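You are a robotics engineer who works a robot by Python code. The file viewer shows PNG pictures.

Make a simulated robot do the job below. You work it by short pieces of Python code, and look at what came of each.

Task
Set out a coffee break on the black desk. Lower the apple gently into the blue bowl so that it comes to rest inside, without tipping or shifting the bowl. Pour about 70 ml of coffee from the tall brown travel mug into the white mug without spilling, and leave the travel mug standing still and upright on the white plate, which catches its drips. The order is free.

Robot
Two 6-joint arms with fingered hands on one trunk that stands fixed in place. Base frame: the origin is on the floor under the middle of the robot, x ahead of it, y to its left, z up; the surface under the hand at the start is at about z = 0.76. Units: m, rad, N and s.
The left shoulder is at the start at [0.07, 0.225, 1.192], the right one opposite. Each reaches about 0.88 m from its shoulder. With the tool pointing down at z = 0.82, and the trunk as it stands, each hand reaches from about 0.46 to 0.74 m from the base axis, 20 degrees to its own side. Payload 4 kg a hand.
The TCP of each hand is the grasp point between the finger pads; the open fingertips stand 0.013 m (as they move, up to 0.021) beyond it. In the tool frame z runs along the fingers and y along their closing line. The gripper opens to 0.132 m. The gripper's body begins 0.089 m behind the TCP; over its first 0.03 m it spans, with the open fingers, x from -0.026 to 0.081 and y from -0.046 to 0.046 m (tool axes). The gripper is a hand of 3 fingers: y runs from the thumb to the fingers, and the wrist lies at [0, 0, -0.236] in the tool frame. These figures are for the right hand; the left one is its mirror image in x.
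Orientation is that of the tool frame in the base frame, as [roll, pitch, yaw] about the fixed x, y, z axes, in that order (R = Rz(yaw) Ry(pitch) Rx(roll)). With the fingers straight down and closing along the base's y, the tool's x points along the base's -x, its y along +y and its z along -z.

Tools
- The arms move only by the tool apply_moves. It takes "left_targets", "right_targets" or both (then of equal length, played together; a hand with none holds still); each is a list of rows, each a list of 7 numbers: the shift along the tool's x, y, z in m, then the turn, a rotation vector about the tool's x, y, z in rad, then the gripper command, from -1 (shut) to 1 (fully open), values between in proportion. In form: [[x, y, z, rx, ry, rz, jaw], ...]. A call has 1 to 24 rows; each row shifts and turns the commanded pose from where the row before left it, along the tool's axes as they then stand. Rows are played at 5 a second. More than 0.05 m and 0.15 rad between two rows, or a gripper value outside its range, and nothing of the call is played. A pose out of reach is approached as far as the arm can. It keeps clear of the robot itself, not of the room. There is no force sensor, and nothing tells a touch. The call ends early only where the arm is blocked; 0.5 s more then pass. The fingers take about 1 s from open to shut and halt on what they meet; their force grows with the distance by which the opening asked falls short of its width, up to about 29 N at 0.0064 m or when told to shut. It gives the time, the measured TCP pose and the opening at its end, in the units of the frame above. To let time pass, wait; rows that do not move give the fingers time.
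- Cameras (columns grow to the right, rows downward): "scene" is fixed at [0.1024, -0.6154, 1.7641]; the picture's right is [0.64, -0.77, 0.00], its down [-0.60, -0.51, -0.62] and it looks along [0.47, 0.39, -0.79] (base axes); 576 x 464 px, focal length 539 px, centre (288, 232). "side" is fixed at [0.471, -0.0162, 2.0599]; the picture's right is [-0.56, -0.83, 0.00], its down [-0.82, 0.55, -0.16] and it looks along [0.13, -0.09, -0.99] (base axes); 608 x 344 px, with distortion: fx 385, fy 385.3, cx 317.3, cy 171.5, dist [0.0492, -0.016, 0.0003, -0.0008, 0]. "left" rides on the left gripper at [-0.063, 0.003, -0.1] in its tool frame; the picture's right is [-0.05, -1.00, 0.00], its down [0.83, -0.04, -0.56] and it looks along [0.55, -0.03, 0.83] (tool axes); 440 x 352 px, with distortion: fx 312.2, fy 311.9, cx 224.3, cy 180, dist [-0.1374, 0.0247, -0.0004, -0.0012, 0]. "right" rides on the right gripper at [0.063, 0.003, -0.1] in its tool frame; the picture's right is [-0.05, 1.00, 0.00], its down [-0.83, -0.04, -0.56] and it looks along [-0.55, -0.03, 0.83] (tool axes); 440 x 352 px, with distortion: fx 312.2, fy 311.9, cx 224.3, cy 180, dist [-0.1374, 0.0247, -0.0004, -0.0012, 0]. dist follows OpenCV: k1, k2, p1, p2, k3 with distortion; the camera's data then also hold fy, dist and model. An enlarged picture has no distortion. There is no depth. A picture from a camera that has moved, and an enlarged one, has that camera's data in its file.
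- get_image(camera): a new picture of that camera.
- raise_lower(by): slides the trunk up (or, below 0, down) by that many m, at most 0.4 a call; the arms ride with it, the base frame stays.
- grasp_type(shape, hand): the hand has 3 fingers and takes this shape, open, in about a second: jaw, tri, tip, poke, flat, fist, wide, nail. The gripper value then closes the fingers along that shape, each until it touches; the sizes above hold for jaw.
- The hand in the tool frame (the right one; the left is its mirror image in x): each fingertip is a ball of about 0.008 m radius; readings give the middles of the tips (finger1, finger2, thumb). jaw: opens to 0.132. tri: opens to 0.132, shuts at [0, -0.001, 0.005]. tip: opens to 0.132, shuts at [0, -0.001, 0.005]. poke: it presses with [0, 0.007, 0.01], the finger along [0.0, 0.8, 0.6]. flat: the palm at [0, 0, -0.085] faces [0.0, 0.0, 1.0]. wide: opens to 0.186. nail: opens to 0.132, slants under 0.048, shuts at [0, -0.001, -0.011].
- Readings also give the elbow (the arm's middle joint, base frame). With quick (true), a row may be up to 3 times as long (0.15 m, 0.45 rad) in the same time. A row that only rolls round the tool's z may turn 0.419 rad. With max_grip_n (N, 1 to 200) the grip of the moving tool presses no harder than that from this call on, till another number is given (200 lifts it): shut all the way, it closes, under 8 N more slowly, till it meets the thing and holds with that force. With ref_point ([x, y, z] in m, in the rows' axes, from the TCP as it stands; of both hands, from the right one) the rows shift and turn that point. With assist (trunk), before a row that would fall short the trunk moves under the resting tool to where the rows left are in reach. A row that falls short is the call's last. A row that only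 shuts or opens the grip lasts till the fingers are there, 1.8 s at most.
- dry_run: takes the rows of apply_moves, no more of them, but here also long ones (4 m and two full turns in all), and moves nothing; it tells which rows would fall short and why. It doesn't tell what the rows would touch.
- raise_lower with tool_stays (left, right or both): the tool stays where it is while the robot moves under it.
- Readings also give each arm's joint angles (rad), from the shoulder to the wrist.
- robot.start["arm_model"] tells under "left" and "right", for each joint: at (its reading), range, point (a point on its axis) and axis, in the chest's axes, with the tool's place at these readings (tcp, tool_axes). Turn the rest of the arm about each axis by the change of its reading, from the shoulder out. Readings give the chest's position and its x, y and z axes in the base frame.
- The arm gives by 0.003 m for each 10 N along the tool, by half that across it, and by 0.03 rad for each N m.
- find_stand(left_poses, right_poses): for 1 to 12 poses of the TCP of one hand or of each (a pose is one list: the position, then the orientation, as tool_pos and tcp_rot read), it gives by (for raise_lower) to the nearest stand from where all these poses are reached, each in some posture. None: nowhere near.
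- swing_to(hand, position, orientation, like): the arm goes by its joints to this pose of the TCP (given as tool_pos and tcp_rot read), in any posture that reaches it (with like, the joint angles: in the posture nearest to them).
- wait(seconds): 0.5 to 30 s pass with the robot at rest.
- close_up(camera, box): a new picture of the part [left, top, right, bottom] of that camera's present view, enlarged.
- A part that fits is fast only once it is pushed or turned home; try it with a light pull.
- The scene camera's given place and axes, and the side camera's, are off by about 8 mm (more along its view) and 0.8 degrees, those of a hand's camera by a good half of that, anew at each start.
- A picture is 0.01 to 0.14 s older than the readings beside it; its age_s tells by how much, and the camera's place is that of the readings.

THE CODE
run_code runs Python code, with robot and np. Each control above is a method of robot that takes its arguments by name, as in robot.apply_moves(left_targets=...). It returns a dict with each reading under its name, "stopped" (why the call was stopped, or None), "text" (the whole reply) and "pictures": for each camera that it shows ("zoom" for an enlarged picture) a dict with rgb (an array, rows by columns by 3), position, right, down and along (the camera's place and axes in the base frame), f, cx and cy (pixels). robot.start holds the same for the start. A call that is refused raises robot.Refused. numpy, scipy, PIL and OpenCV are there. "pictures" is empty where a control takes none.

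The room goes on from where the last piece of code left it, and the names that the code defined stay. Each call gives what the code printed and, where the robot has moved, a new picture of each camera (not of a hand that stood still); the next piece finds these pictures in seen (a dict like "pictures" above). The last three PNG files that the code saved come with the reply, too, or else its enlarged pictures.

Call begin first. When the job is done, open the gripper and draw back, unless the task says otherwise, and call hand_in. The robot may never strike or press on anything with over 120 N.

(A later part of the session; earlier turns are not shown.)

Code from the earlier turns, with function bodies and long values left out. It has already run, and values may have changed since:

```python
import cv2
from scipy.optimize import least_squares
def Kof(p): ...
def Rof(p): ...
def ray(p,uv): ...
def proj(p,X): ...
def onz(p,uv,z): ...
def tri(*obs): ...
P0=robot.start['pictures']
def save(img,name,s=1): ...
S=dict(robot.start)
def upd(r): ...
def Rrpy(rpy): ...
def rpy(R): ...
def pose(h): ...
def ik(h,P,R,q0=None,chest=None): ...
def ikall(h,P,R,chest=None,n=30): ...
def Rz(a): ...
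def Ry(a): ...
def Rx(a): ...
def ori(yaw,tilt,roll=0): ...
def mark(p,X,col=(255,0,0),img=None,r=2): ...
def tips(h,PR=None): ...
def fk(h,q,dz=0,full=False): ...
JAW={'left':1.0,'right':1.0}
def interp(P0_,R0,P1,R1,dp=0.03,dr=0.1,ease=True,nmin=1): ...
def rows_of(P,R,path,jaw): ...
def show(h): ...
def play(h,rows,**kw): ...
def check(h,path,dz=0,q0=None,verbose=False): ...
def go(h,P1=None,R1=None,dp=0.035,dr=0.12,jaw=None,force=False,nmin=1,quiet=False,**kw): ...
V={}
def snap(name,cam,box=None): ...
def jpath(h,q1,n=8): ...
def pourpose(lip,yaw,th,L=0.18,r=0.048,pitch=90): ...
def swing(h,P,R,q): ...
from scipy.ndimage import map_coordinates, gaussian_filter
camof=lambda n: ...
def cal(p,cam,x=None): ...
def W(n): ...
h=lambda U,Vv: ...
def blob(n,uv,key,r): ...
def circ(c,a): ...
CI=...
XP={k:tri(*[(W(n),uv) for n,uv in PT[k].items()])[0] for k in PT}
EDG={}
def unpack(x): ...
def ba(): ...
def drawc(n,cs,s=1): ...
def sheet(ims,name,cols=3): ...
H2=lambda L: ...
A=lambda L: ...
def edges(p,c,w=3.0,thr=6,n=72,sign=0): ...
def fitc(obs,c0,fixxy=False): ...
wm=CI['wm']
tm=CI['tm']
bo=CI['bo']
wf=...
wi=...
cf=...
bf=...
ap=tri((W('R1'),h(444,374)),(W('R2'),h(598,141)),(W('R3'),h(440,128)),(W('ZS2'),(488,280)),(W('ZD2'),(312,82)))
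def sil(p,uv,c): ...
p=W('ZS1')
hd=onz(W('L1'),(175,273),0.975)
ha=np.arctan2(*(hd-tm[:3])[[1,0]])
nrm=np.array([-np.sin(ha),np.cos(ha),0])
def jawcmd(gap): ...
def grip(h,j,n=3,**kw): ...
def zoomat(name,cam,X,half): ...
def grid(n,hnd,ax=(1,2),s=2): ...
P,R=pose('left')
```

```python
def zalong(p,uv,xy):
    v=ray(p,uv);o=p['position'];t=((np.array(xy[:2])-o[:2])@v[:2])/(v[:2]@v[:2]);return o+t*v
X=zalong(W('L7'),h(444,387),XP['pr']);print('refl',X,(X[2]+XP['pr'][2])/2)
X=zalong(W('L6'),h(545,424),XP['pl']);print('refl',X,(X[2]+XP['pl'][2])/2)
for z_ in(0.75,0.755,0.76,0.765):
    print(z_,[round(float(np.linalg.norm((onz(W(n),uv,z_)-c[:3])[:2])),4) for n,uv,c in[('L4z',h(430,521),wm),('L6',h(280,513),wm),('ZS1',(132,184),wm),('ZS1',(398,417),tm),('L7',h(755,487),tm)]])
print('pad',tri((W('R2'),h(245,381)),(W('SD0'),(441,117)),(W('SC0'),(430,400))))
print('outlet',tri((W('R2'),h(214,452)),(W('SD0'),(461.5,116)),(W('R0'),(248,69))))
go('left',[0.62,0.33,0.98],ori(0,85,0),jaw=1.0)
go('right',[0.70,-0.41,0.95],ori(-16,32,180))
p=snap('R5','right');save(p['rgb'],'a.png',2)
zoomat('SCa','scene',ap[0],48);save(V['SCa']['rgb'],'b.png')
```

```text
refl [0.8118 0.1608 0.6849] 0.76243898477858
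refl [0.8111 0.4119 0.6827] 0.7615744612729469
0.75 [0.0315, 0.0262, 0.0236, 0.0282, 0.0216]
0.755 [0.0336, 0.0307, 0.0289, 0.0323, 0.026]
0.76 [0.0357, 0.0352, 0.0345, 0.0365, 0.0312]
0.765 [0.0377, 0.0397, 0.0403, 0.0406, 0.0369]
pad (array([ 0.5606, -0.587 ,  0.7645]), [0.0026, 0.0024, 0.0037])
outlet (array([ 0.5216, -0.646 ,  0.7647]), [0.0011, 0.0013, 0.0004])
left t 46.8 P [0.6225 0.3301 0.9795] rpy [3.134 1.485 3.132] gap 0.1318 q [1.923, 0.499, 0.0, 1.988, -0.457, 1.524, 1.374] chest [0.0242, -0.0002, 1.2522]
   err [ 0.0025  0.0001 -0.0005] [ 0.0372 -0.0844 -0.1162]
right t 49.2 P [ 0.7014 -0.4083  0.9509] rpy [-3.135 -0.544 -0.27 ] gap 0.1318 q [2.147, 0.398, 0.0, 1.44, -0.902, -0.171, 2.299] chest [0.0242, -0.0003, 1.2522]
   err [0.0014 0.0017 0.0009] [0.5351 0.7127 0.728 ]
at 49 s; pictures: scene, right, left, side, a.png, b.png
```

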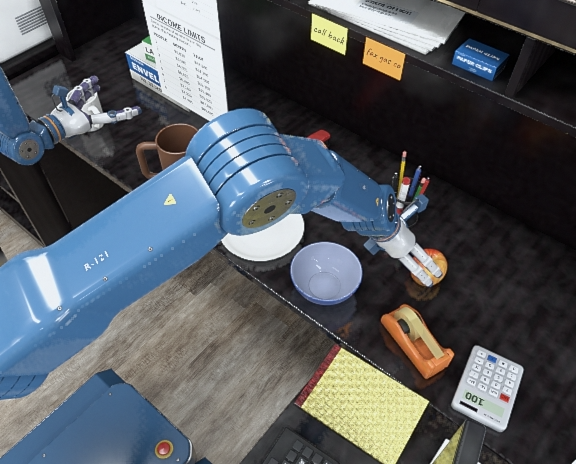

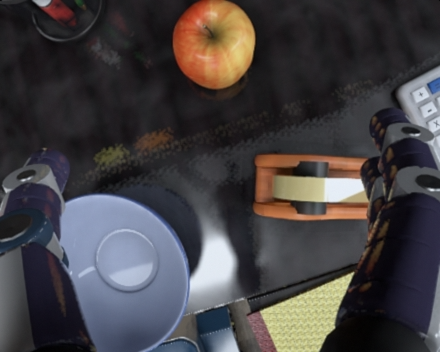

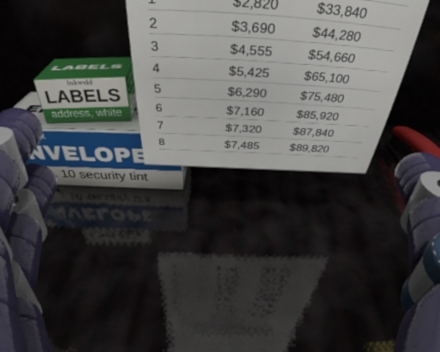

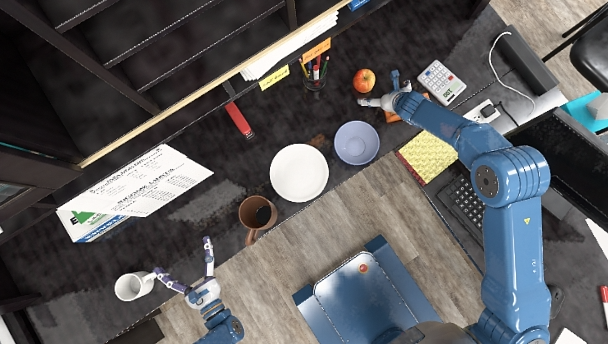

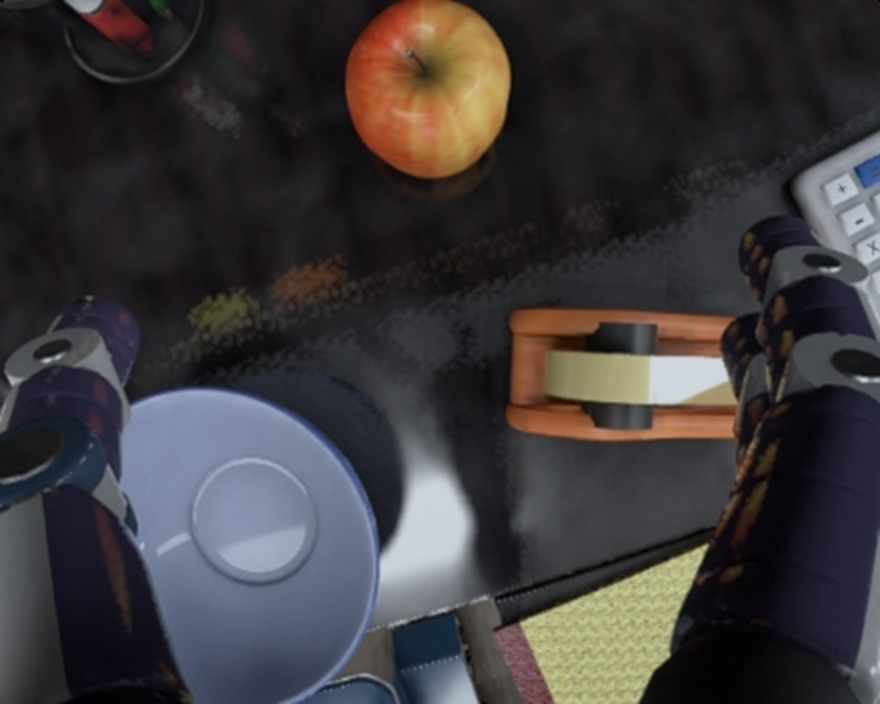

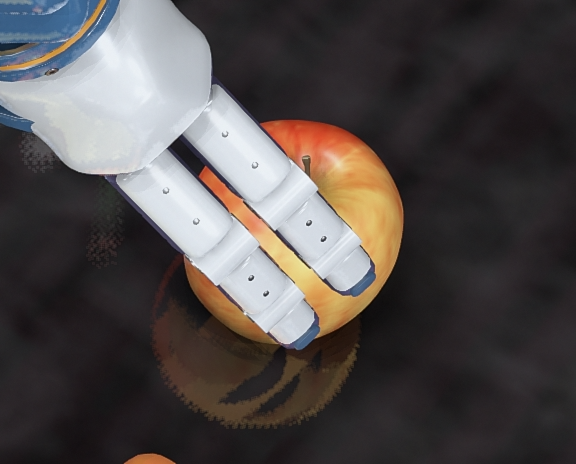

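```python
for dz in(-0.15,-0.2,-0.25,-0.3):
    print('dz',dz,'left',ik('left',*pose('left'),None,dz),'right now',ik('right',*pose('right'),None,dz)[0])
    for name,P,R in [('apple20',[0.812,-0.434,0.795],ori(-16,20,180)),('apple25',[0.812,-0.434,0.795],ori(-16,25,180)),('apple30',[0.812,-0.434,0.795],ori(-16,30,180)),('up25',[0.79,-0.43,0.90],ori(-16,25,180)),('bowl25',[0.639,-0.28,0.805],ori(-5,25,180)),('bowl10',[0.639,-0.28,0.805],ori(-5,10,180)),('bowlup',[0.639,-0.28,0.92],ori(-5,10,180))]:
        q,e=ik('right',np.array(P),R,[2,0.3,0,1,0,-0.6,1.6],dz);print('  ',name,q,round(e,4),fk('right',q,dz,True)[2][3])
# visual hull of the apple
def amask(n):
    p=W(n);im=p['rgb'].astype(int);m=((im[...,0]>110)&(im[...,0]-im[...,2]>35)).astype(np.uint8)
    nl,lab=cv2.connectedComponents(m);u=proj(p,ap[0]);w=lab[int(u[1])-8:int(u[1])+8,int(u[0])-8:int(u[0])+8];k=np.bincount(w[w>0]).argmax()
    m=(lab==k).astype(np.uint8);hl=cv2.convexHull(cv2.findNonZero(m));m[:]=0;cv2.fillConvexPoly(m,hl,1);return p,m
g=np.mgrid[-0.05:0.05:0.001,-0.05:0.05:0.001,-0.03:0.06:0.003].reshape(3,-1).T+ap[0];ok=np.ones(len(g),bool)
for n in('R1','R2','R3','ZS2','ZD2','SDc'):
    p,m=amask(n);u=np.round(proj(p,g)).astype(int);u=np.clip(u,0,[m.shape[1]-1,m.shape[0]-1]);ok&=m[u[:,1],u[:,0]]>0
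G=g[ok]
for z_ in np.unique(G[:,2]):
    s=G[G[:,2]==z_];print(round(z_,3),s[:,:2].mean(0),np.ptp(s[:,0]).round(3),np.ptp(s[:,1]).round(3))
```

```text
dz -0.15 left (array([ 2.5031,  0.8117,  0.    ,  2.2494, -0.449 ,  1.1346,  1.0468]), np.float64(1.4060385191562022e-13)) right now [ 2.4592  0.4001  0.      1.4588 -0.6124 -0.45    1.9785]
   apple20 [ 1.5478  0.2797  0.      0.1869  0.0132 -0.9455  1.5676] 0.0261 [ 0.3997 -0.3153  1.0581]
   apple25 [ 1.5359  0.2793  0.      0.1868  0.0172 -0.8746  1.5669] 0.0116 [ 0.3992 -0.3152  1.0544]
   apple30 [ 1.6173  0.2825  0.      0.3738 -0.0078 -0.6997  1.5705] 0.0 [ 0.4017 -0.3162  1.0796]
   up25 [ 1.9301  0.2988  0.      0.6152 -0.1171 -0.847   1.6041] 0.0 [ 0.3918 -0.3212  1.1757]
   bowl25 [ 2.2779  0.1523  0.      1.7428 -0.798  -0.1042  2.2977] 0.0 [ 0.3565 -0.2752  1.2804]
   bowl10 [ 2.2027  0.1323  0.      1.4788 -0.1409 -0.5301  1.6588] 0.0 [ 0.37   -0.2688  1.2605]
   bowlup [ 2.432   0.133   0.      1.4855 -0.1425 -0.7527  1.6566] 0.0 [ 0.3265 -0.269   1.3196]
dz -0.2 left (array([ 2.7032,  0.8945,  0.    ,  2.2884, -0.348 ,  0.9835,  0.9101]), np.float64(1.878206165334323e-13)) right now [ 2.533   0.3857  0.      1.4147 -0.5369 -0.5606  1.9042]
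   apple20 [ 1.6269  0.2814  0.      0.1868 -0.0102 -1.0261  1.5706] 0.023 [ 0.401  -0.3158  1.0326]
   apple25 [ 1.6167  0.2813  0.      0.1868 -0.0072 -0.9584  1.5702] 0.008 [ 0.4008 -0.3158  1.0295]
   apple30 [ 1.7639  0.2888  0.      0.5002 -0.061  -0.7144  1.5878] 0.0 [ 0.4    -0.3181  1.0751]
   up25 [ 1.98    0.2941  0.      0.5529 -0.1256 -0.9577  1.6023] 0.0 [ 0.3872 -0.3198  1.1408]
   bowl25 [ 2.3995  0.1562  0.      1.7661 -0.5064 -0.1936  2.0027] 0.0 [ 0.3317 -0.2765  1.2611]
   bowl10 [ 2.308   0.1338  0.      1.4931 -0.1449 -0.6211  1.6603] 0.0 [ 0.3507 -0.2693  1.2388]
   bowlup [ 2.506   0.1283  0.      1.4417 -0.1331 -0.8701  1.6482] 0.0 [ 0.3088 -0.2675  1.2866]
dz -0.25 left (array([ 2.8833,  0.9226,  0.    ,  2.2998, -0.2034,  0.8537,  0.7929]), np.float64(1.3597064331345827e-10)) right now [ 2.5878  0.3649  0.      1.3435 -0.4669 -0.6792  1.8388]
   apple20 [ 1.7054  0.2814  0.      0.1868 -0.033  -1.1007  1.5733] 0.0229 [ 0.4005 -0.3158  1.0071]
   apple25 [ 1.697   0.2815  0.      0.1868 -0.0307 -1.0359  1.5731] 0.0076 [ 0.4006 -0.3159  1.0044]
   apple30 [ 1.8574  0.2902  0.      0.5223 -0.0922 -0.7826  1.5976] 0.0 [ 0.3953 -0.3186  1.0539]
   up25 [ 1.9692  0.2843  0.      0.3764 -0.1112 -1.1235  1.588 ] 0.0 [ 0.388  -0.3167  1.0879]
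   bowl25 [ 2.5101  0.1561  0.      1.7652 -0.3764 -0.3006  1.8725] 0.0 [ 0.3061 -0.2764  1.2365]
   bowl10 [ 2.4007  0.1326  0.      1.4823 -0.1416 -0.7246  1.6564] 0.0 [ 0.3313 -0.2689  1.2122]
   bowlup [ 2.5628  0.1216  0.      1.3713 -0.1216 -0.9969  1.6381] 0.0 [ 0.2943 -0.2654  1.2489]
dz -0.3 left (array([ 2.9671,  0.7917,  0.    ,  2.2718, -0.1108,  0.794 ,  0.8624]), np.float64(0.01063658128072151)) right now [ 2.6215  0.3397  0.      1.2424 -0.4028 -0.8072  1.7805]
   apple20 [ 1.7829  0.2798  0.      0.1869 -0.0549 -1.1686  1.5758] 0.0259 [ 0.3983 -0.3153  0.9812]
   apple25 [ 1.7759  0.28    0.      0.1869 -0.0532 -1.1062  1.5758] 0.0103 [ 0.3985 -0.3154  0.979 ]
   apple30 [ 1.9098  0.2868  0.      0.4656 -0.1033 -0.89    1.597 ] 0.0 [ 0.3914 -0.3175  1.02  ]
   up25 [ 1.9482  0.2754  0.      0.1868 -0.0991 -1.2788  1.5764] 0.0069 [ 0.3895 -0.314   1.0319]
   bowl25 [ 2.6071  0.1519  0.      1.7401 -0.298  -0.4194  1.796 ] 0.0 [ 0.2814 -0.2751  1.2066]
   bowl10 [ 2.479   0.1288  0.      1.4461 -0.1337 -0.8387  1.6491] 0.0 [ 0.3131 -0.2677  1.1806]
   bowlup [ 2.6     0.1134  0.      1.2716 -0.1094 -1.1333  1.6272] 0.0 [ 0.2841 -0.2628  1.2066]
0.756 [ 0.8191 -0.4373] 0.074 0.063
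0.759 [ 0.8178 -0.4371] 0.076 0.064
0.762 [ 0.8166 -0.4369] 0.077 0.065
0.765 [ 0.8154 -0.4366] 0.077 0.066
0.768 [ 0.8142 -0.4364] 0.078 0.068
0.771 [ 0.8131 -0.4361] 0.079 0.069
0.774 [ 0.8122 -0.4359] 0.079 0.071
0.777 [ 0.8116 -0.4356] 0.079 0.072
0.78 [ 0.8111 -0.4353] 0.079 0.074
0.783 [ 0.8105 -0.435 ] 0.079 0.074
0.786 [ 0.8101 -0.4348] 0.078 0.075
0.789 [ 0.8096 -0.4346] 0.077 0.075
0.792 [ 0.8092 -0.4344] 0.077 0.075
0.795 [ 0.8088 -0.4341] 0.076 0.074
0.798 [ 0.8083 -0.434 ] 0.075 0.074
0.801 [ 0.8078 -0.4337] 0.075 0.072
0.804 [ 0.8072 -0.4335] 0.074 0.071
0.807 [ 0.8066 -0.4333] 0.073 0.07
0.81 [ 0.8059 -0.433 ] 0.073 0.068
0.813 [ 0.8051 -0.4328] 0.073 0.066
0.816 [ 0.8042 -0.4326] 0.072 0.064
0.819 [ 0.8032 -0.4323] 0.07 0.062
0.822 [ 0.8019 -0.4321] 0.07 0.06
0.825 [ 0.8005 -0.432 ] 0.068 0.059
0.828 [ 0.7992 -0.4319] 0.065 0.057
0.831 [ 0.7978 -0.4318] 0.064 0.055
0.834 [ 0.7963 -0.4316] 0.061 0.053
0.837 [ 0.7949 -0.4314] 0.058 0.051
0.84 [ 0.7935 -0.4312] 0.057 0.049
0.843 [ 0.792  -0.4311] 0.054 0.047
at 49 s; pictures: none, as the robot has not moved
```

```python
r=upd(robot.raise_lower(by=-0.22,tool_stays='both'));print(r['stopped']);show('left');show('right')
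Ra=ori(-16,31,180);APc=np.array([0.810,-0.4345,0.798])
go('right',APc-0.085*Ra[:,2],Ra)
p=snap('R6','right');save(p['rgb'],'a.png',2)
zoomat('SCa','scene',ap[0]+[-0.02,0,0.03],70);save(V['SCa']['rgb'],'b.png')
```

```text
None
left t 53.1 P [0.6214 0.3295 0.9797] rpy [-3.115  1.484 -3.114] gap 0.1318 q [2.779, 0.902, 0.0, 2.304, -0.284, 0.941, 0.862] chest [0.0185, -0.0004, 1.0333]
right t 53.1 P [ 0.7001 -0.4069  0.9518] rpy [-3.138 -0.558 -0.281] gap 0.1318 q [2.566, 0.377, 0.0, 1.408, -0.545, -0.59, 1.922] chest [0.0185, -0.0004, 1.0333]
right t 54.5 P [ 0.7693 -0.4241  0.8701] rpy [ 3.14  -0.545 -0.273] gap 0.1318 q [2.197, 0.33, 0.0, 1.03, -0.291, -0.59, 1.717] chest [0.0185, -0.0003, 1.0333]
   err [ 0.0014 -0.0017 -0.0008] [-0.1368 -0.1963  0.3111]
at 54 s; pictures: scene, right, side, a.png, b.png
```

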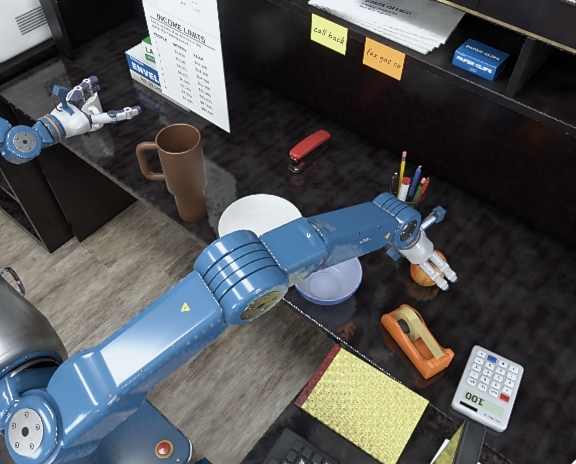

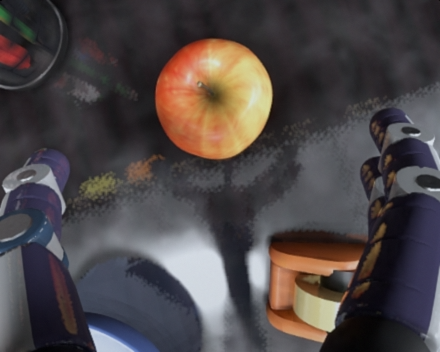

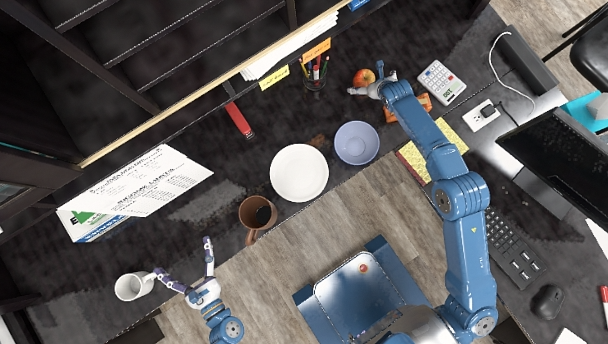

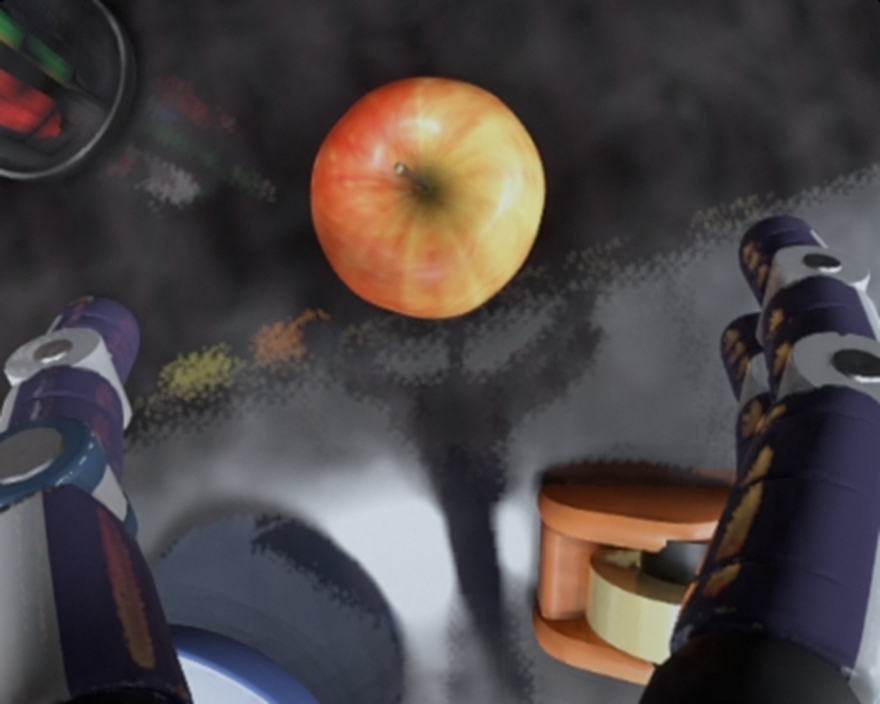

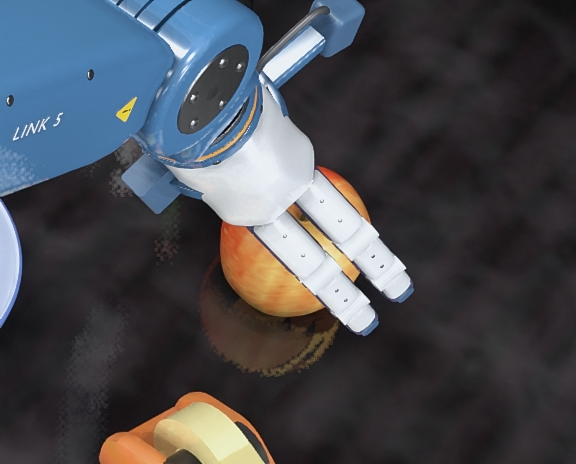

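```python
p=W('R6');uv=H2([(311,200),(546,195),(428,76),(432,319)]);v=ray(p,uv);vc=v.mean(0);vc/=np.linalg.norm(vc)
for z_ in(0.785,0.79,0.795,0.80):
    X=onz(p,uv,z_);print(z_,X.mean(0),np.linalg.norm(X[0]-X[1]),np.linalg.norm(X[2]-X[3]))
print('stem tip',tri((W('R6'),h(399,168)),(W('R5'),h(410,53)),(W('ZS2'),(493,254)),(W('R1'),h(449,407))))
APc=np.array([0.8105,-0.434,0.798])
go('right',APc-0.003*Ra[:,2],Ra,dp=0.02)
p=snap('R7','right');save(mark(W('R7'),tips('right')),'a.png',2)
zoomat('SCa','scene',ap[0]+[-0.02,0,0.03],60);save(V['SCa']['rgb'],'b.png')
print(tips('right'))
```

```text
0.785 [ 0.8154 -0.4352  0.785 ] 0.08054810355756475 0.08402391900418502
0.79 [ 0.8143 -0.4351  0.79  ] 0.07865436680273404 0.08204846363434605
0.795 [ 0.8131 -0.435   0.795 ] 0.07676063004790343 0.08007300826450711
0.8 [ 0.812  -0.4349  0.8   ] 0.07486689329307271 0.07809755289466802
stem tip (array([ 0.8164, -0.4293,  0.8228]), [0.0008, 0.0014, 0.0004, 0.0012])
right t 56.4 P [ 0.8097 -0.4344  0.8024] rpy [ 3.138 -0.524 -0.281] gap 0.1318 q [1.852, 0.293, 0.0, 0.581, -0.105, -0.717, 1.611] chest [0.0188, -0.0005, 1.0333]
   err [ 0.0007 -0.0008  0.0018] [ 0.0997  0.988  -0.2046]
[[ 0.801  -0.5094  0.8042]
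 [ 0.7822 -0.5028  0.7917]
 [ 0.8333 -0.3633  0.7988]]
at 56 s; pictures: scene, right, side, a.png, b.png
```

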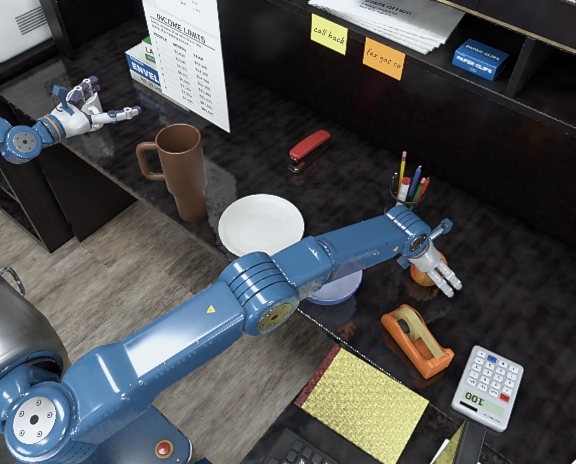

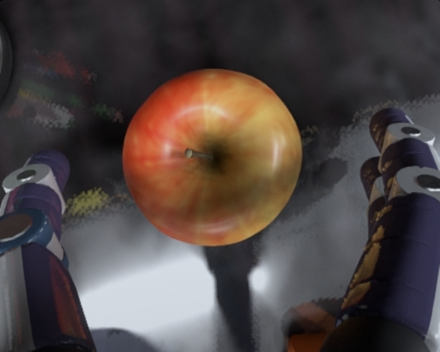

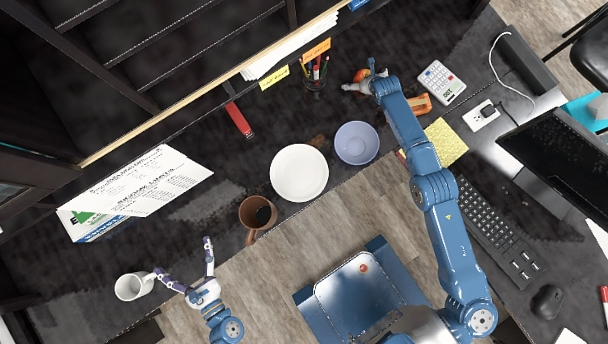

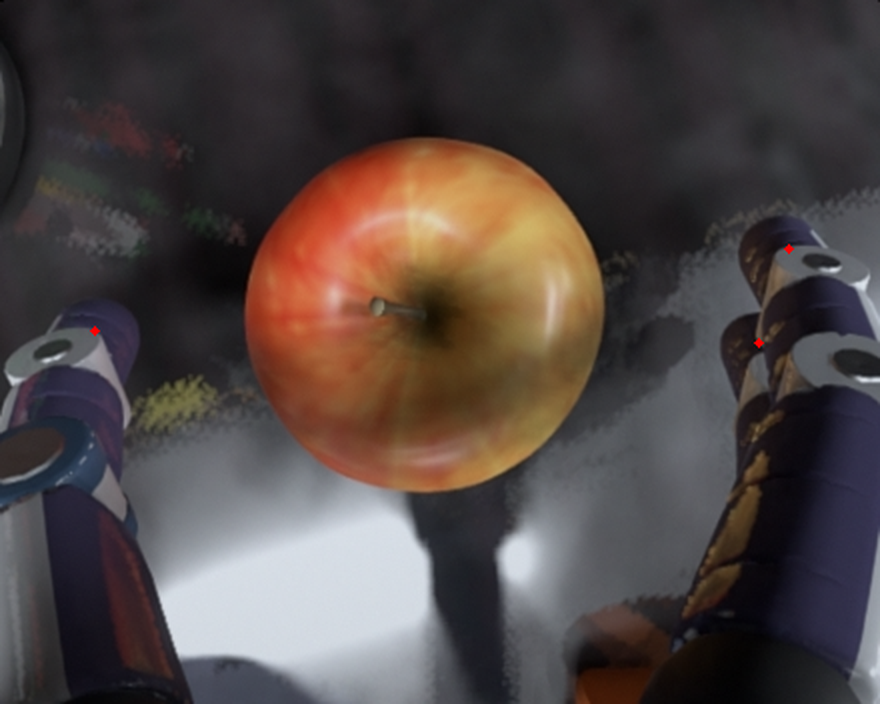

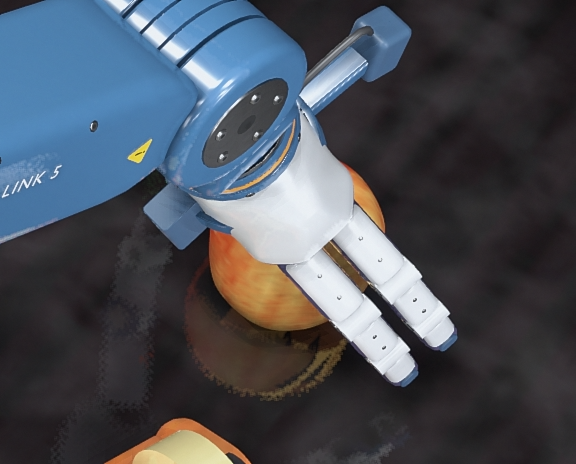

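```python
p=W('R7');uv=H2([(245,315),(605,312),(428,136),(430,493)])
for z_ in(0.79,0.795,0.80):
    X=onz(p,uv,z_);print(z_,X.mean(0),np.linalg.norm(X[0]-X[1]),np.linalg.norm(X[2]-X[3]))
c=onz(p,uv,0.795).mean(0);c[2]=0.7955
P,R=pose('right');go('right',c-0.005*R[:,2],R,dp=0.01,jaw=jawcmd(0.10),nmin=3)
grip('right',-1,2,max_grip_n=12);show('right');print(tips('right'))
```

```text
0.79 [ 0.8124 -0.4336  0.79  ] 0.08145102908264722 0.0806305517147213
0.795 [ 0.8123 -0.4338  0.795 ] 0.07853375494758148 0.07774266403960357
0.8 [ 0.8121 -0.4341  0.8   ] 0.07561648081251579 0.07485477636448586
right t 58.5 P [ 0.8064 -0.4332  0.7977] rpy [ 3.138 -0.524 -0.281] gap 0.0971 q [1.859, 0.293, 0.0, 0.607, -0.11, -0.698, 1.614] chest [0.0187, -0.0005, 1.0333]
   err [-0.0035 -0.0001 -0.0021] [0. 0. 0.]
right gap 0.0645 [[0.0112, 0.0394, 0.0057], [-0.0122, 0.0379, 0.0052], [0.0, -0.044, 0.0038]]
right t 61.3 P [ 0.8072 -0.4325  0.7976] rpy [ 3.138 -0.524 -0.281] gap 0.0645 q [1.861, 0.291, 0.0, 0.611, -0.112, -0.698, 1.618] chest [0.0189, -0.0005, 1.0333]
[[ 0.8083 -0.4738  0.7984]
 [ 0.789  -0.4667  0.7871]
 [ 0.8213 -0.3908  0.7942]]
at 61 s; pictures: scene, right, side
```

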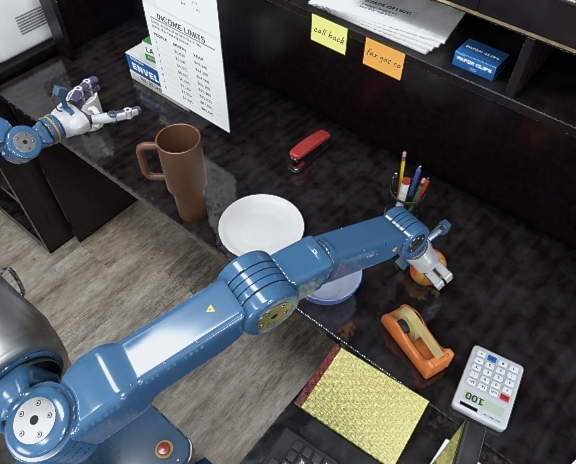

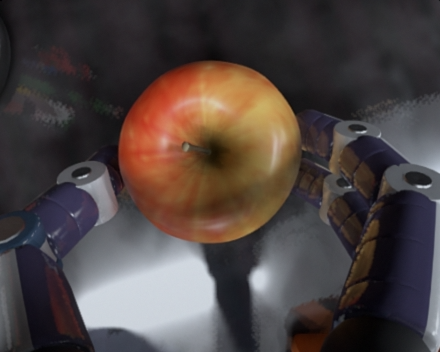

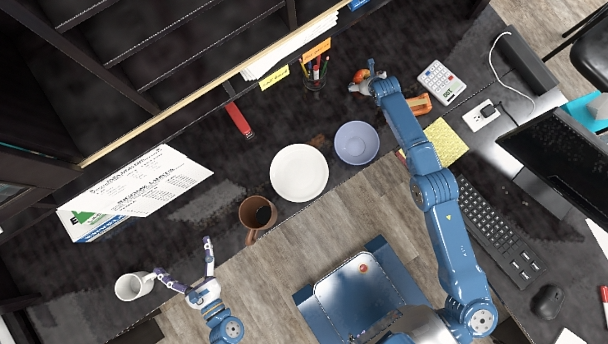

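```python
Pg,Rg=pose('right');V['R8']=seen['right']
go('right',Pg+[-0.005,0,0.03],Rg,dp=0.012)
go('right',[0.75,-0.38,0.915],ori(-12,25,180),dp=0.025)
p=snap('R9','right')
zoomat('SCa','scene',pose('right')[0],60);save(V['SCa']['rgb'],'b.png')
zoomat('SDa','side',pose('right')[0],60);save(V['SDa']['rgb'],'c.png')
```

```text
right t 62.6 P [ 0.8014 -0.4326  0.8308] rpy [ 3.137 -0.535 -0.28 ] gap 0.0645 q [1.969, 0.304, 0.0, 0.719, -0.152, -0.682, 1.63] chest [0.0189, -0.0005, 1.0333]
   err [-0.0008 -0.0001  0.0032] [-0.222  -0.5919  0.0284]
right t 65.1 P [ 0.7479 -0.3788  0.9124] rpy [ 3.14  -0.44  -0.206] gap 0.0645 q [2.302, 0.267, 0.0, 1.059, -0.227, -0.771, 1.662] chest [0.0188, -0.0005, 1.0333]
   err [-0.0021  0.0012 -0.0026] [-0.1242 -0.1886  0.1584]
at 65 s; pictures: scene, right, side, b.png, c.png
```

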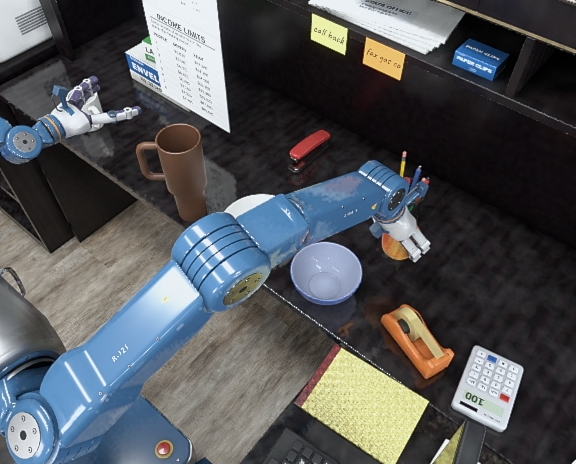

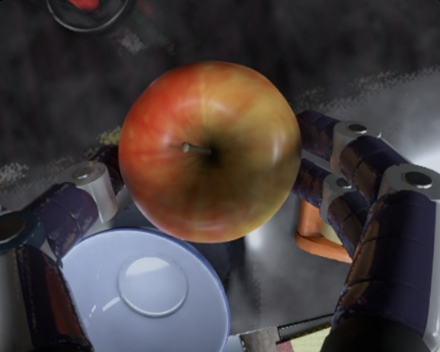

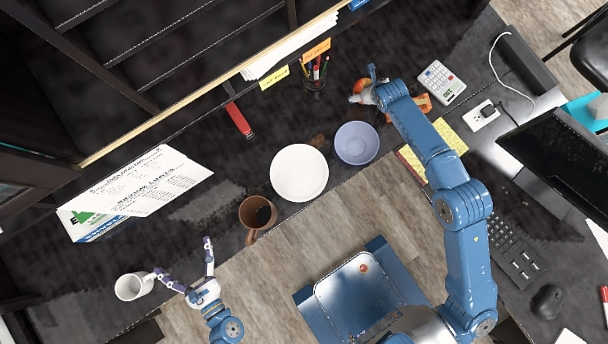

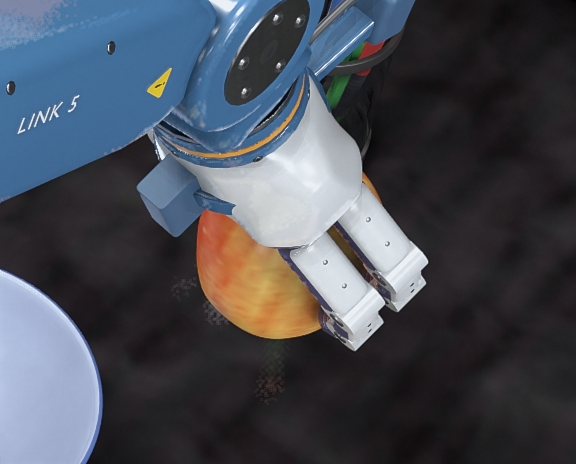

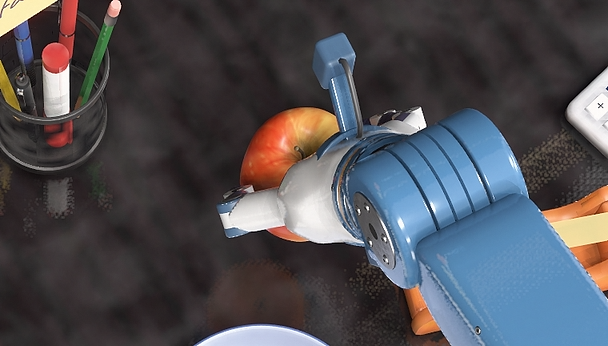

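```python
p=zoomat('SCb','scene',[bo[0],bo[1],0.80],48);p=W('SCb')
im=p['rgb'].astype(int);m=((im[...,2]>70)&(im[...,2]-im[...,0]>25)).astype(np.uint8)
m=cv2.morphologyEx(m,cv2.MORPH_OPEN,np.ones((5,5),np.uint8))
nl,lab=cv2.connectedComponents(m);k=np.bincount(lab[lab>0]).argmax();m=(lab==k).astype(np.uint8);hl=cv2.convexHull(cv2.findNonZero(m));m[:]=0;cv2.fillConvexPoly(m,hl,1)
prof=[]
for z_ in np.arange(0.826,0.76,-0.005):
    for r_ in np.arange(0.08,0.02,-0.0005):
        u=np.round(proj(p,circ([bo[0],bo[1],z_,r_],np.linspace(0,6.28,90)))).astype(int);u=np.clip(u,0,[575,463])
        if m[u[:,1],u[:,0]].mean()>0.9: break
    prof.append((round(z_,3),round(r_,4)))
print(np.array(prof).T)
o=p['rgb'].copy();cv2.polylines(o,[hl],True,(255,0,0),1);save(o,'a.png',1.6)
```

```text
[[0.826  0.821  0.816  0.811  0.806  0.801  0.796  0.791  0.786  0.781  0.776  0.771  0.766  0.761 ]
 [0.075  0.0755 0.0745 0.073  0.071  0.069  0.0665 0.0635 0.061  0.058  0.055  0.052  0.0495 0.0465]]
at 65 s; pictures: a.png
```

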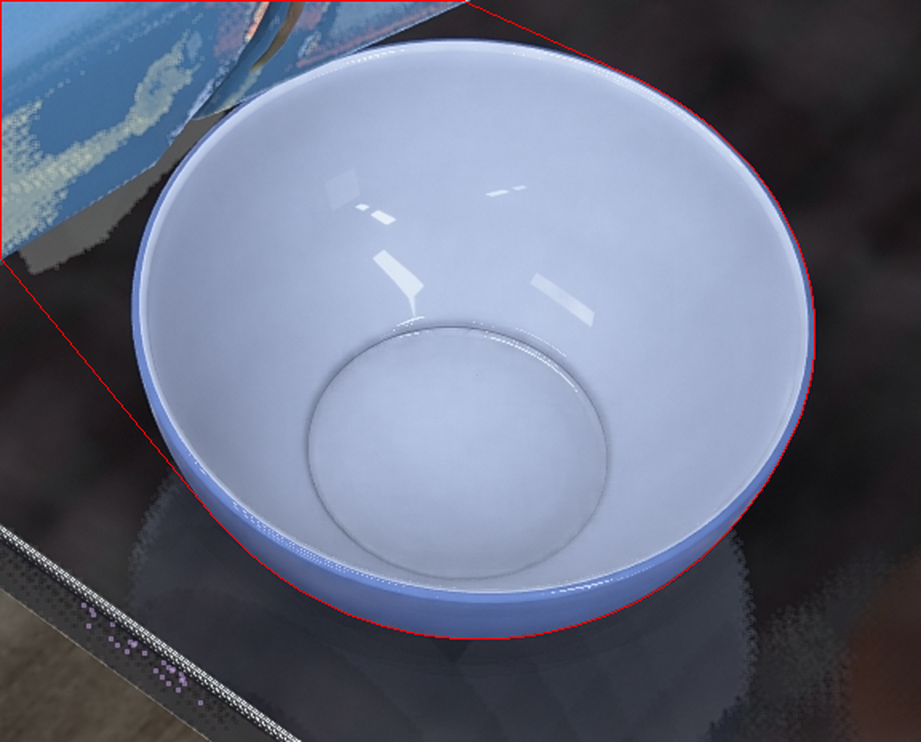

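```python
Rb=ori(-5,20,180)
go('right',[0.642,-0.2765,0.905],Rb,dp=0.025)
go('right',[0.642,-0.2765,0.84],Rb,dp=0.015)
p=snap('R10','right');save(drawc('R10',[bo,bf[0]],2),'a.png')
zoomat('SCb','scene',[bo[0],bo[1],0.82],60);save(V['SCb']['rgb'],'b.png')
zoomat('SDb','side',[bo[0],bo[1],0.82],52);save(V['SDb']['rgb'],'c.png')
```

```text
right t 67.5 P [ 0.6438 -0.2739  0.9055] rpy [-3.14  -0.348 -0.09 ] gap 0.0644 q [2.597, 0.127, 0.0, 1.621, -0.188, -0.611, 1.709] chest [0.0186, -0.0005, 1.0333]
   err [0.0018 0.0026 0.0005] [ 0.0908  0.0532 -0.1255]
right t 69.3 P [ 0.6419 -0.2771  0.8409] rpy [ 3.14  -0.351 -0.088] gap 0.0644 q [2.491, 0.14, 0.0, 1.672, -0.244, -0.45, 1.752] chest [0.0187, -0.0004, 1.0333]
   err [-0.0001 -0.0006  0.0009] [-0.0951 -0.1029 -0.0733]
at 69 s; pictures: scene, right, side, a.png, b.png, c.png
```

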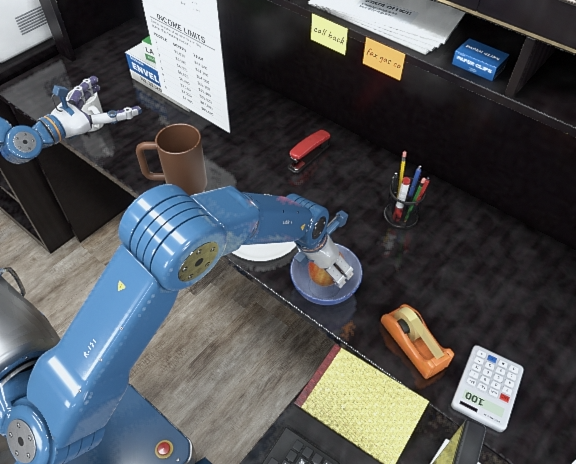

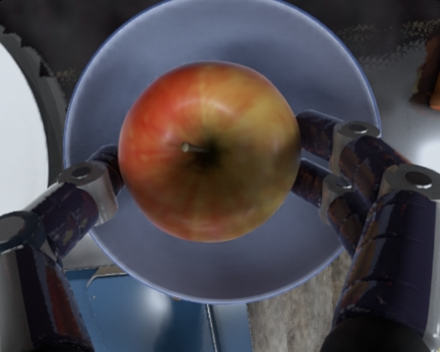

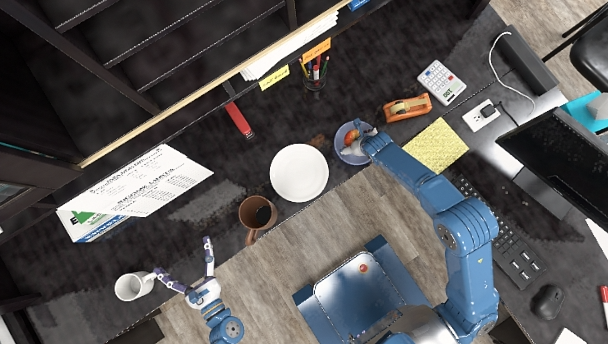

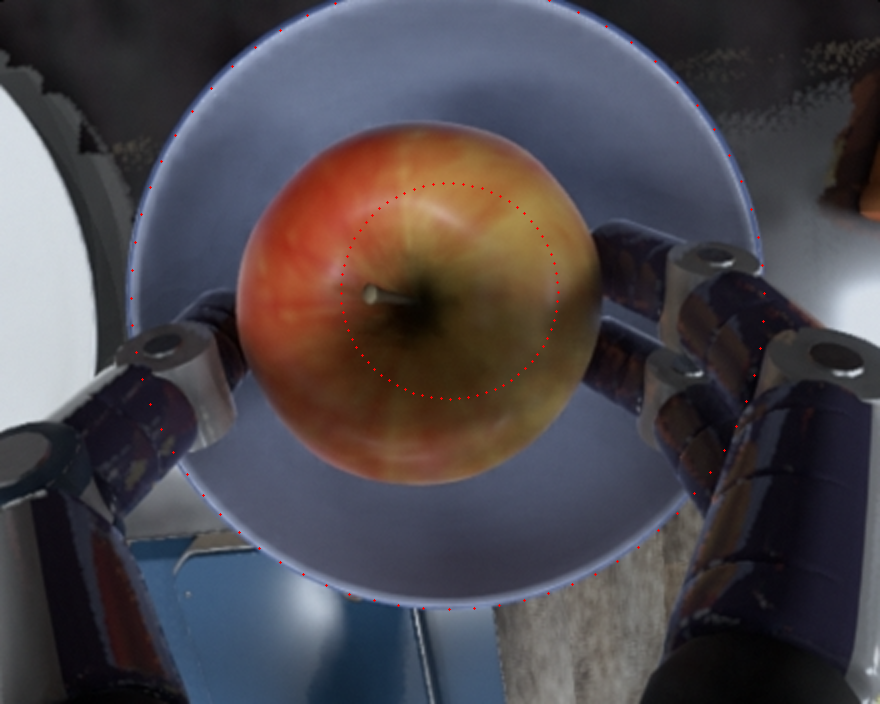

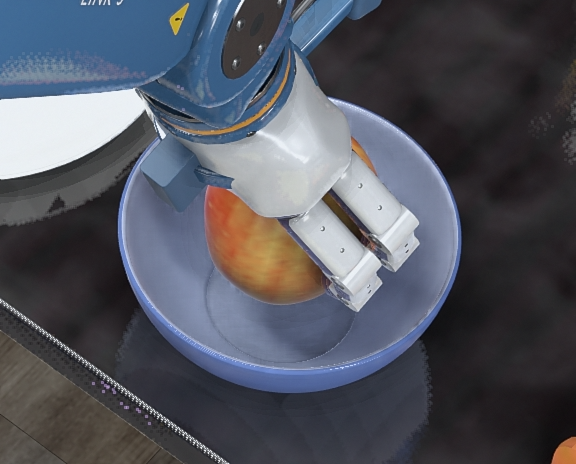

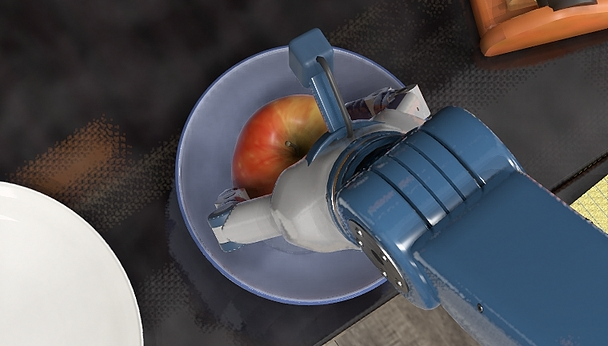

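```python
def bowlpos(n):
    p=W(n);e=edges(p,bo,8,14);X=onz(p,e,bo[2]);s=least_squares(lambda c:(np.hypot(X[:,0]-c[0],X[:,1]-c[1])-bo[3])*1000,bo[:2],loss='cauchy',f_scale=0.5);return s.x
print('bowl',bowlpos('SDb'))
go('right',[0.642,-0.2765,0.818],Rb,dp=0.008)
zoomat('SDb','side',[bo[0],bo[1],0.82],52);print('bowl',bowlpos('SDb'));snap('R11','right')
if np.linalg.norm(bowlpos('SDb')-bo[:2])<0.002:
    go('right',[0.642,-0.2765,0.8085],Rb,dp=0.003)
zoomat('SCb','scene',[bo[0],bo[1],0.82],60);save(V['SCb']['rgb'],'b.png')
zoomat('SDb','side',[bo[0],bo[1],0.82],52);save(V['SDb']['rgb'],'c.png');print('bowl',bowlpos('SDb'))
snap('R12','right');sheet([V['R10']['rgb'],V['R11']['rgb'],V['R12']['rgb']],'a.png')
```

```text
bowl [ 0.638  -0.2802]
right t 70.9 P [ 0.6425 -0.2767  0.8176] rpy [ 3.14  -0.349 -0.088] gap 0.0644 q [2.44, 0.14, 0.0, 1.669, -0.25, -0.405, 1.759] chest [0.0187, -0.0004, 1.0333]
   err [ 0.0005 -0.0002 -0.0004] [-0.0851  0.0113 -0.0732]
bowl [ 0.6379 -0.2806]
right t 72.5 P [ 0.6409 -0.2772  0.8095] rpy [-3.141 -0.356 -0.088] gap 0.0645 q [2.426, 0.143, 0.0, 1.681, -0.26, -0.379, 1.768] chest [0.0181, -0.0002, 1.0333]
   err [-0.0011 -0.0007  0.001 ] [-0.003  -0.3986 -0.0303]
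bowl [ 0.6379 -0.2807]
at 72 s; pictures: scene, right, side, b.png, c.png, a.png
```

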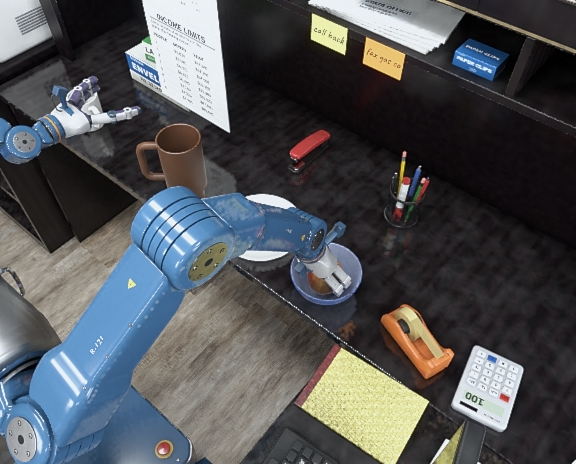

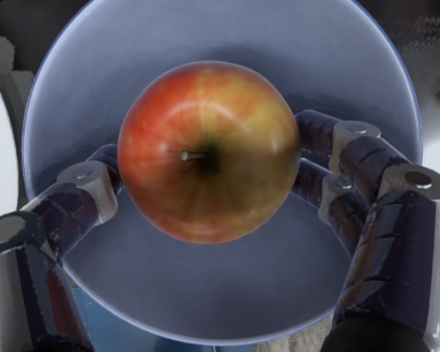

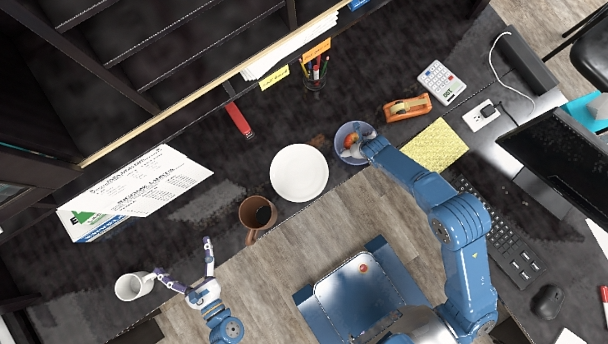

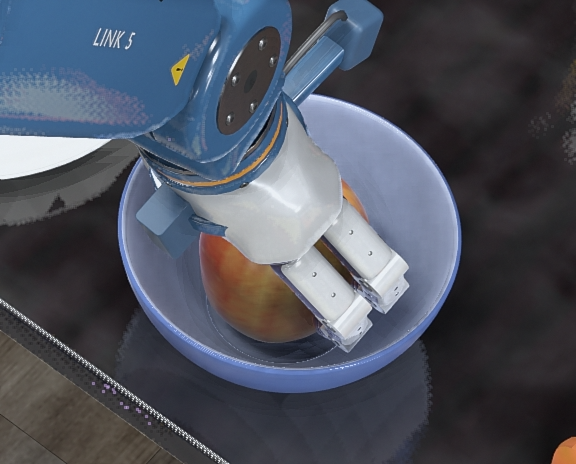

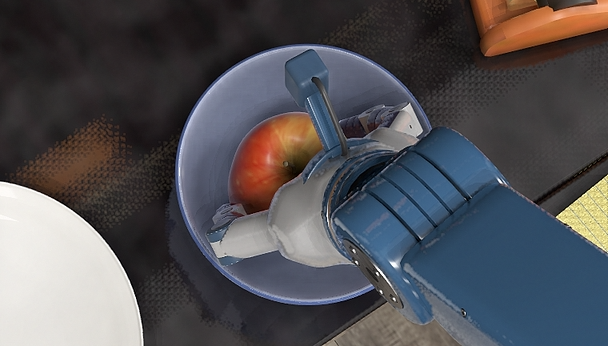

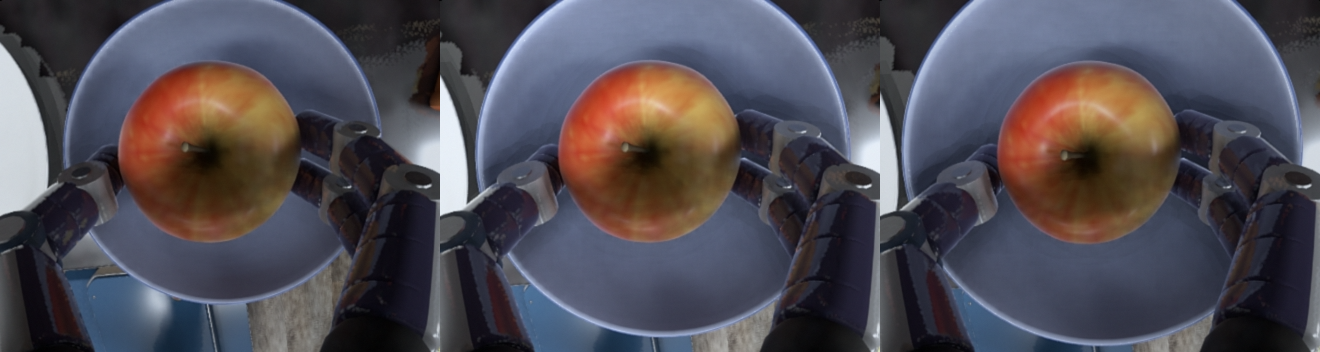

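```python
grip('right',jawcmd(0.072),3)
zoomat('SDb','side',[bo[0],bo[1],0.82],52);save(V['SDb']['rgb'],'c.png');print('bowl',bowlpos('SDb'))
snap('R13','right');save(V['R13']['rgb'],'a.png',2)
```

```text
right gap 0.0704 [[0.0117, 0.042, 0.0051], [-0.0117, 0.0405, 0.0052], [0.0007, -0.0459, 0.004]]
bowl [ 0.6379 -0.2807]
at 74 s; pictures: scene, right, side, c.png, a.png
```

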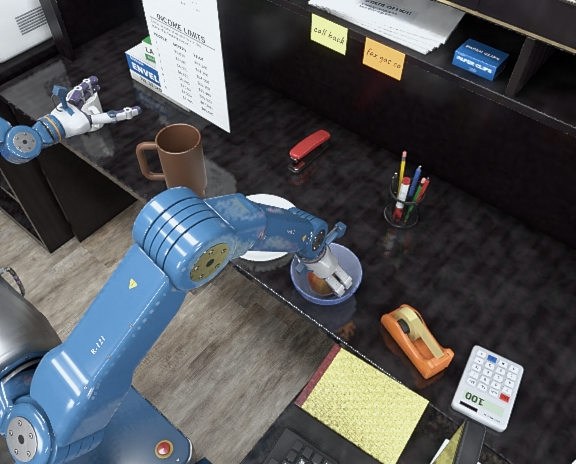

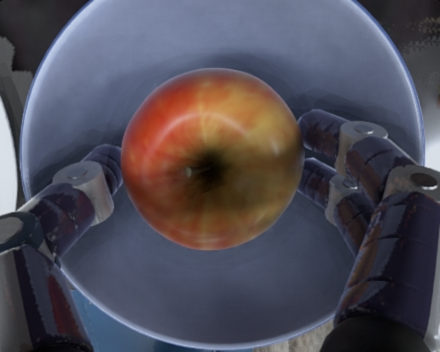

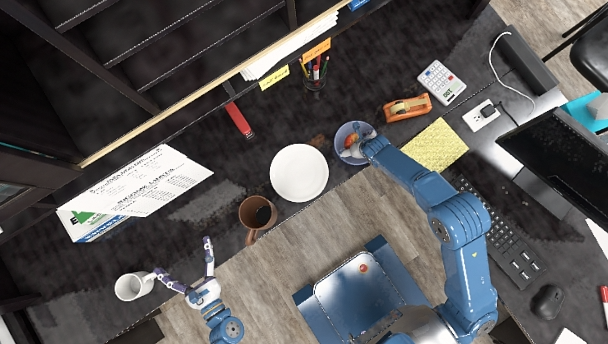

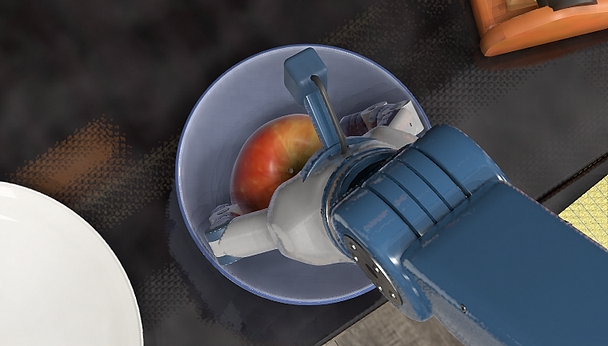

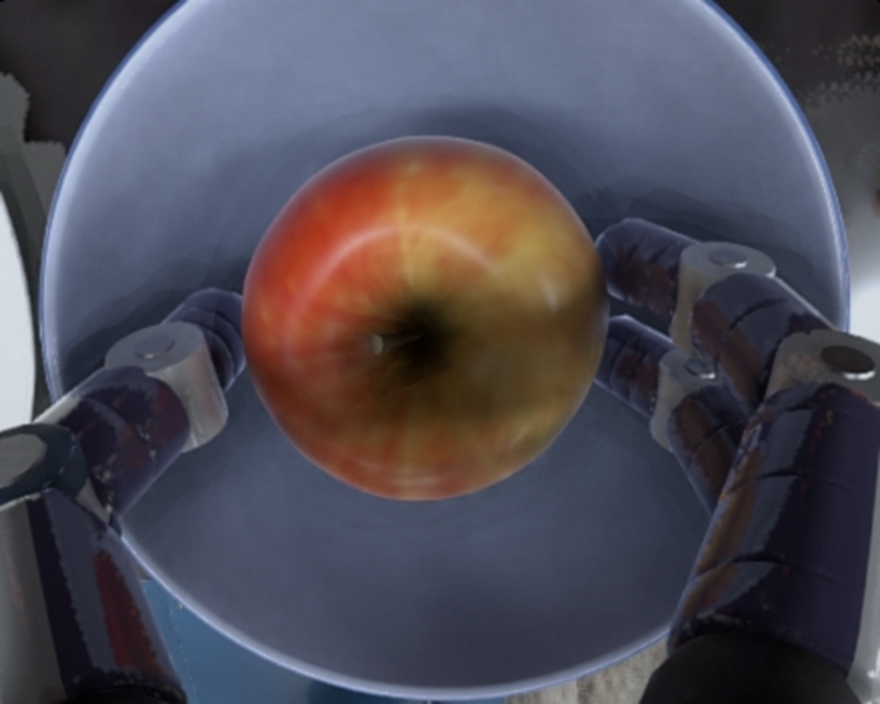

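```python
P,R=pose('right');up=R.T@np.array([0,0,1.])
rows=[]
for dz_,g_ in [(0,0.077),(0.002,0.080),(0.002,0.083),(0.002,0.084),(0.003,0.086),(0.004,0.088),(0.005,0.09),(0.007,0.092),(0.01,0.092),(0.012,0.092),(0.015,0.092),(0.02,0.092),(0.02,0.092),(0.015,0.092)]:
    rows.append([*map(float,up*dz_),0,0,0,jawcmd(g_)])
play('right',rows);JAW['right']=jawcmd(0.092);show('right')
zoomat('SDb','side',[bo[0],bo[1],0.82],52);save(V['SDb']['rgb'],'c.png');print('bowl',bowlpos('SDb'))
```

```text
right t 77.1 P [ 0.6419 -0.2778  0.9252] rpy [-3.14  -0.353 -0.084] gap 0.0902 q [2.632, 0.136, 0.0, 1.606, -0.187, -0.656, 1.693] chest [0.0185, -0.0003, 1.0333]
bowl [ 0.6379 -0.2808]
at 77 s; pictures: scene, right, side, c.png
```

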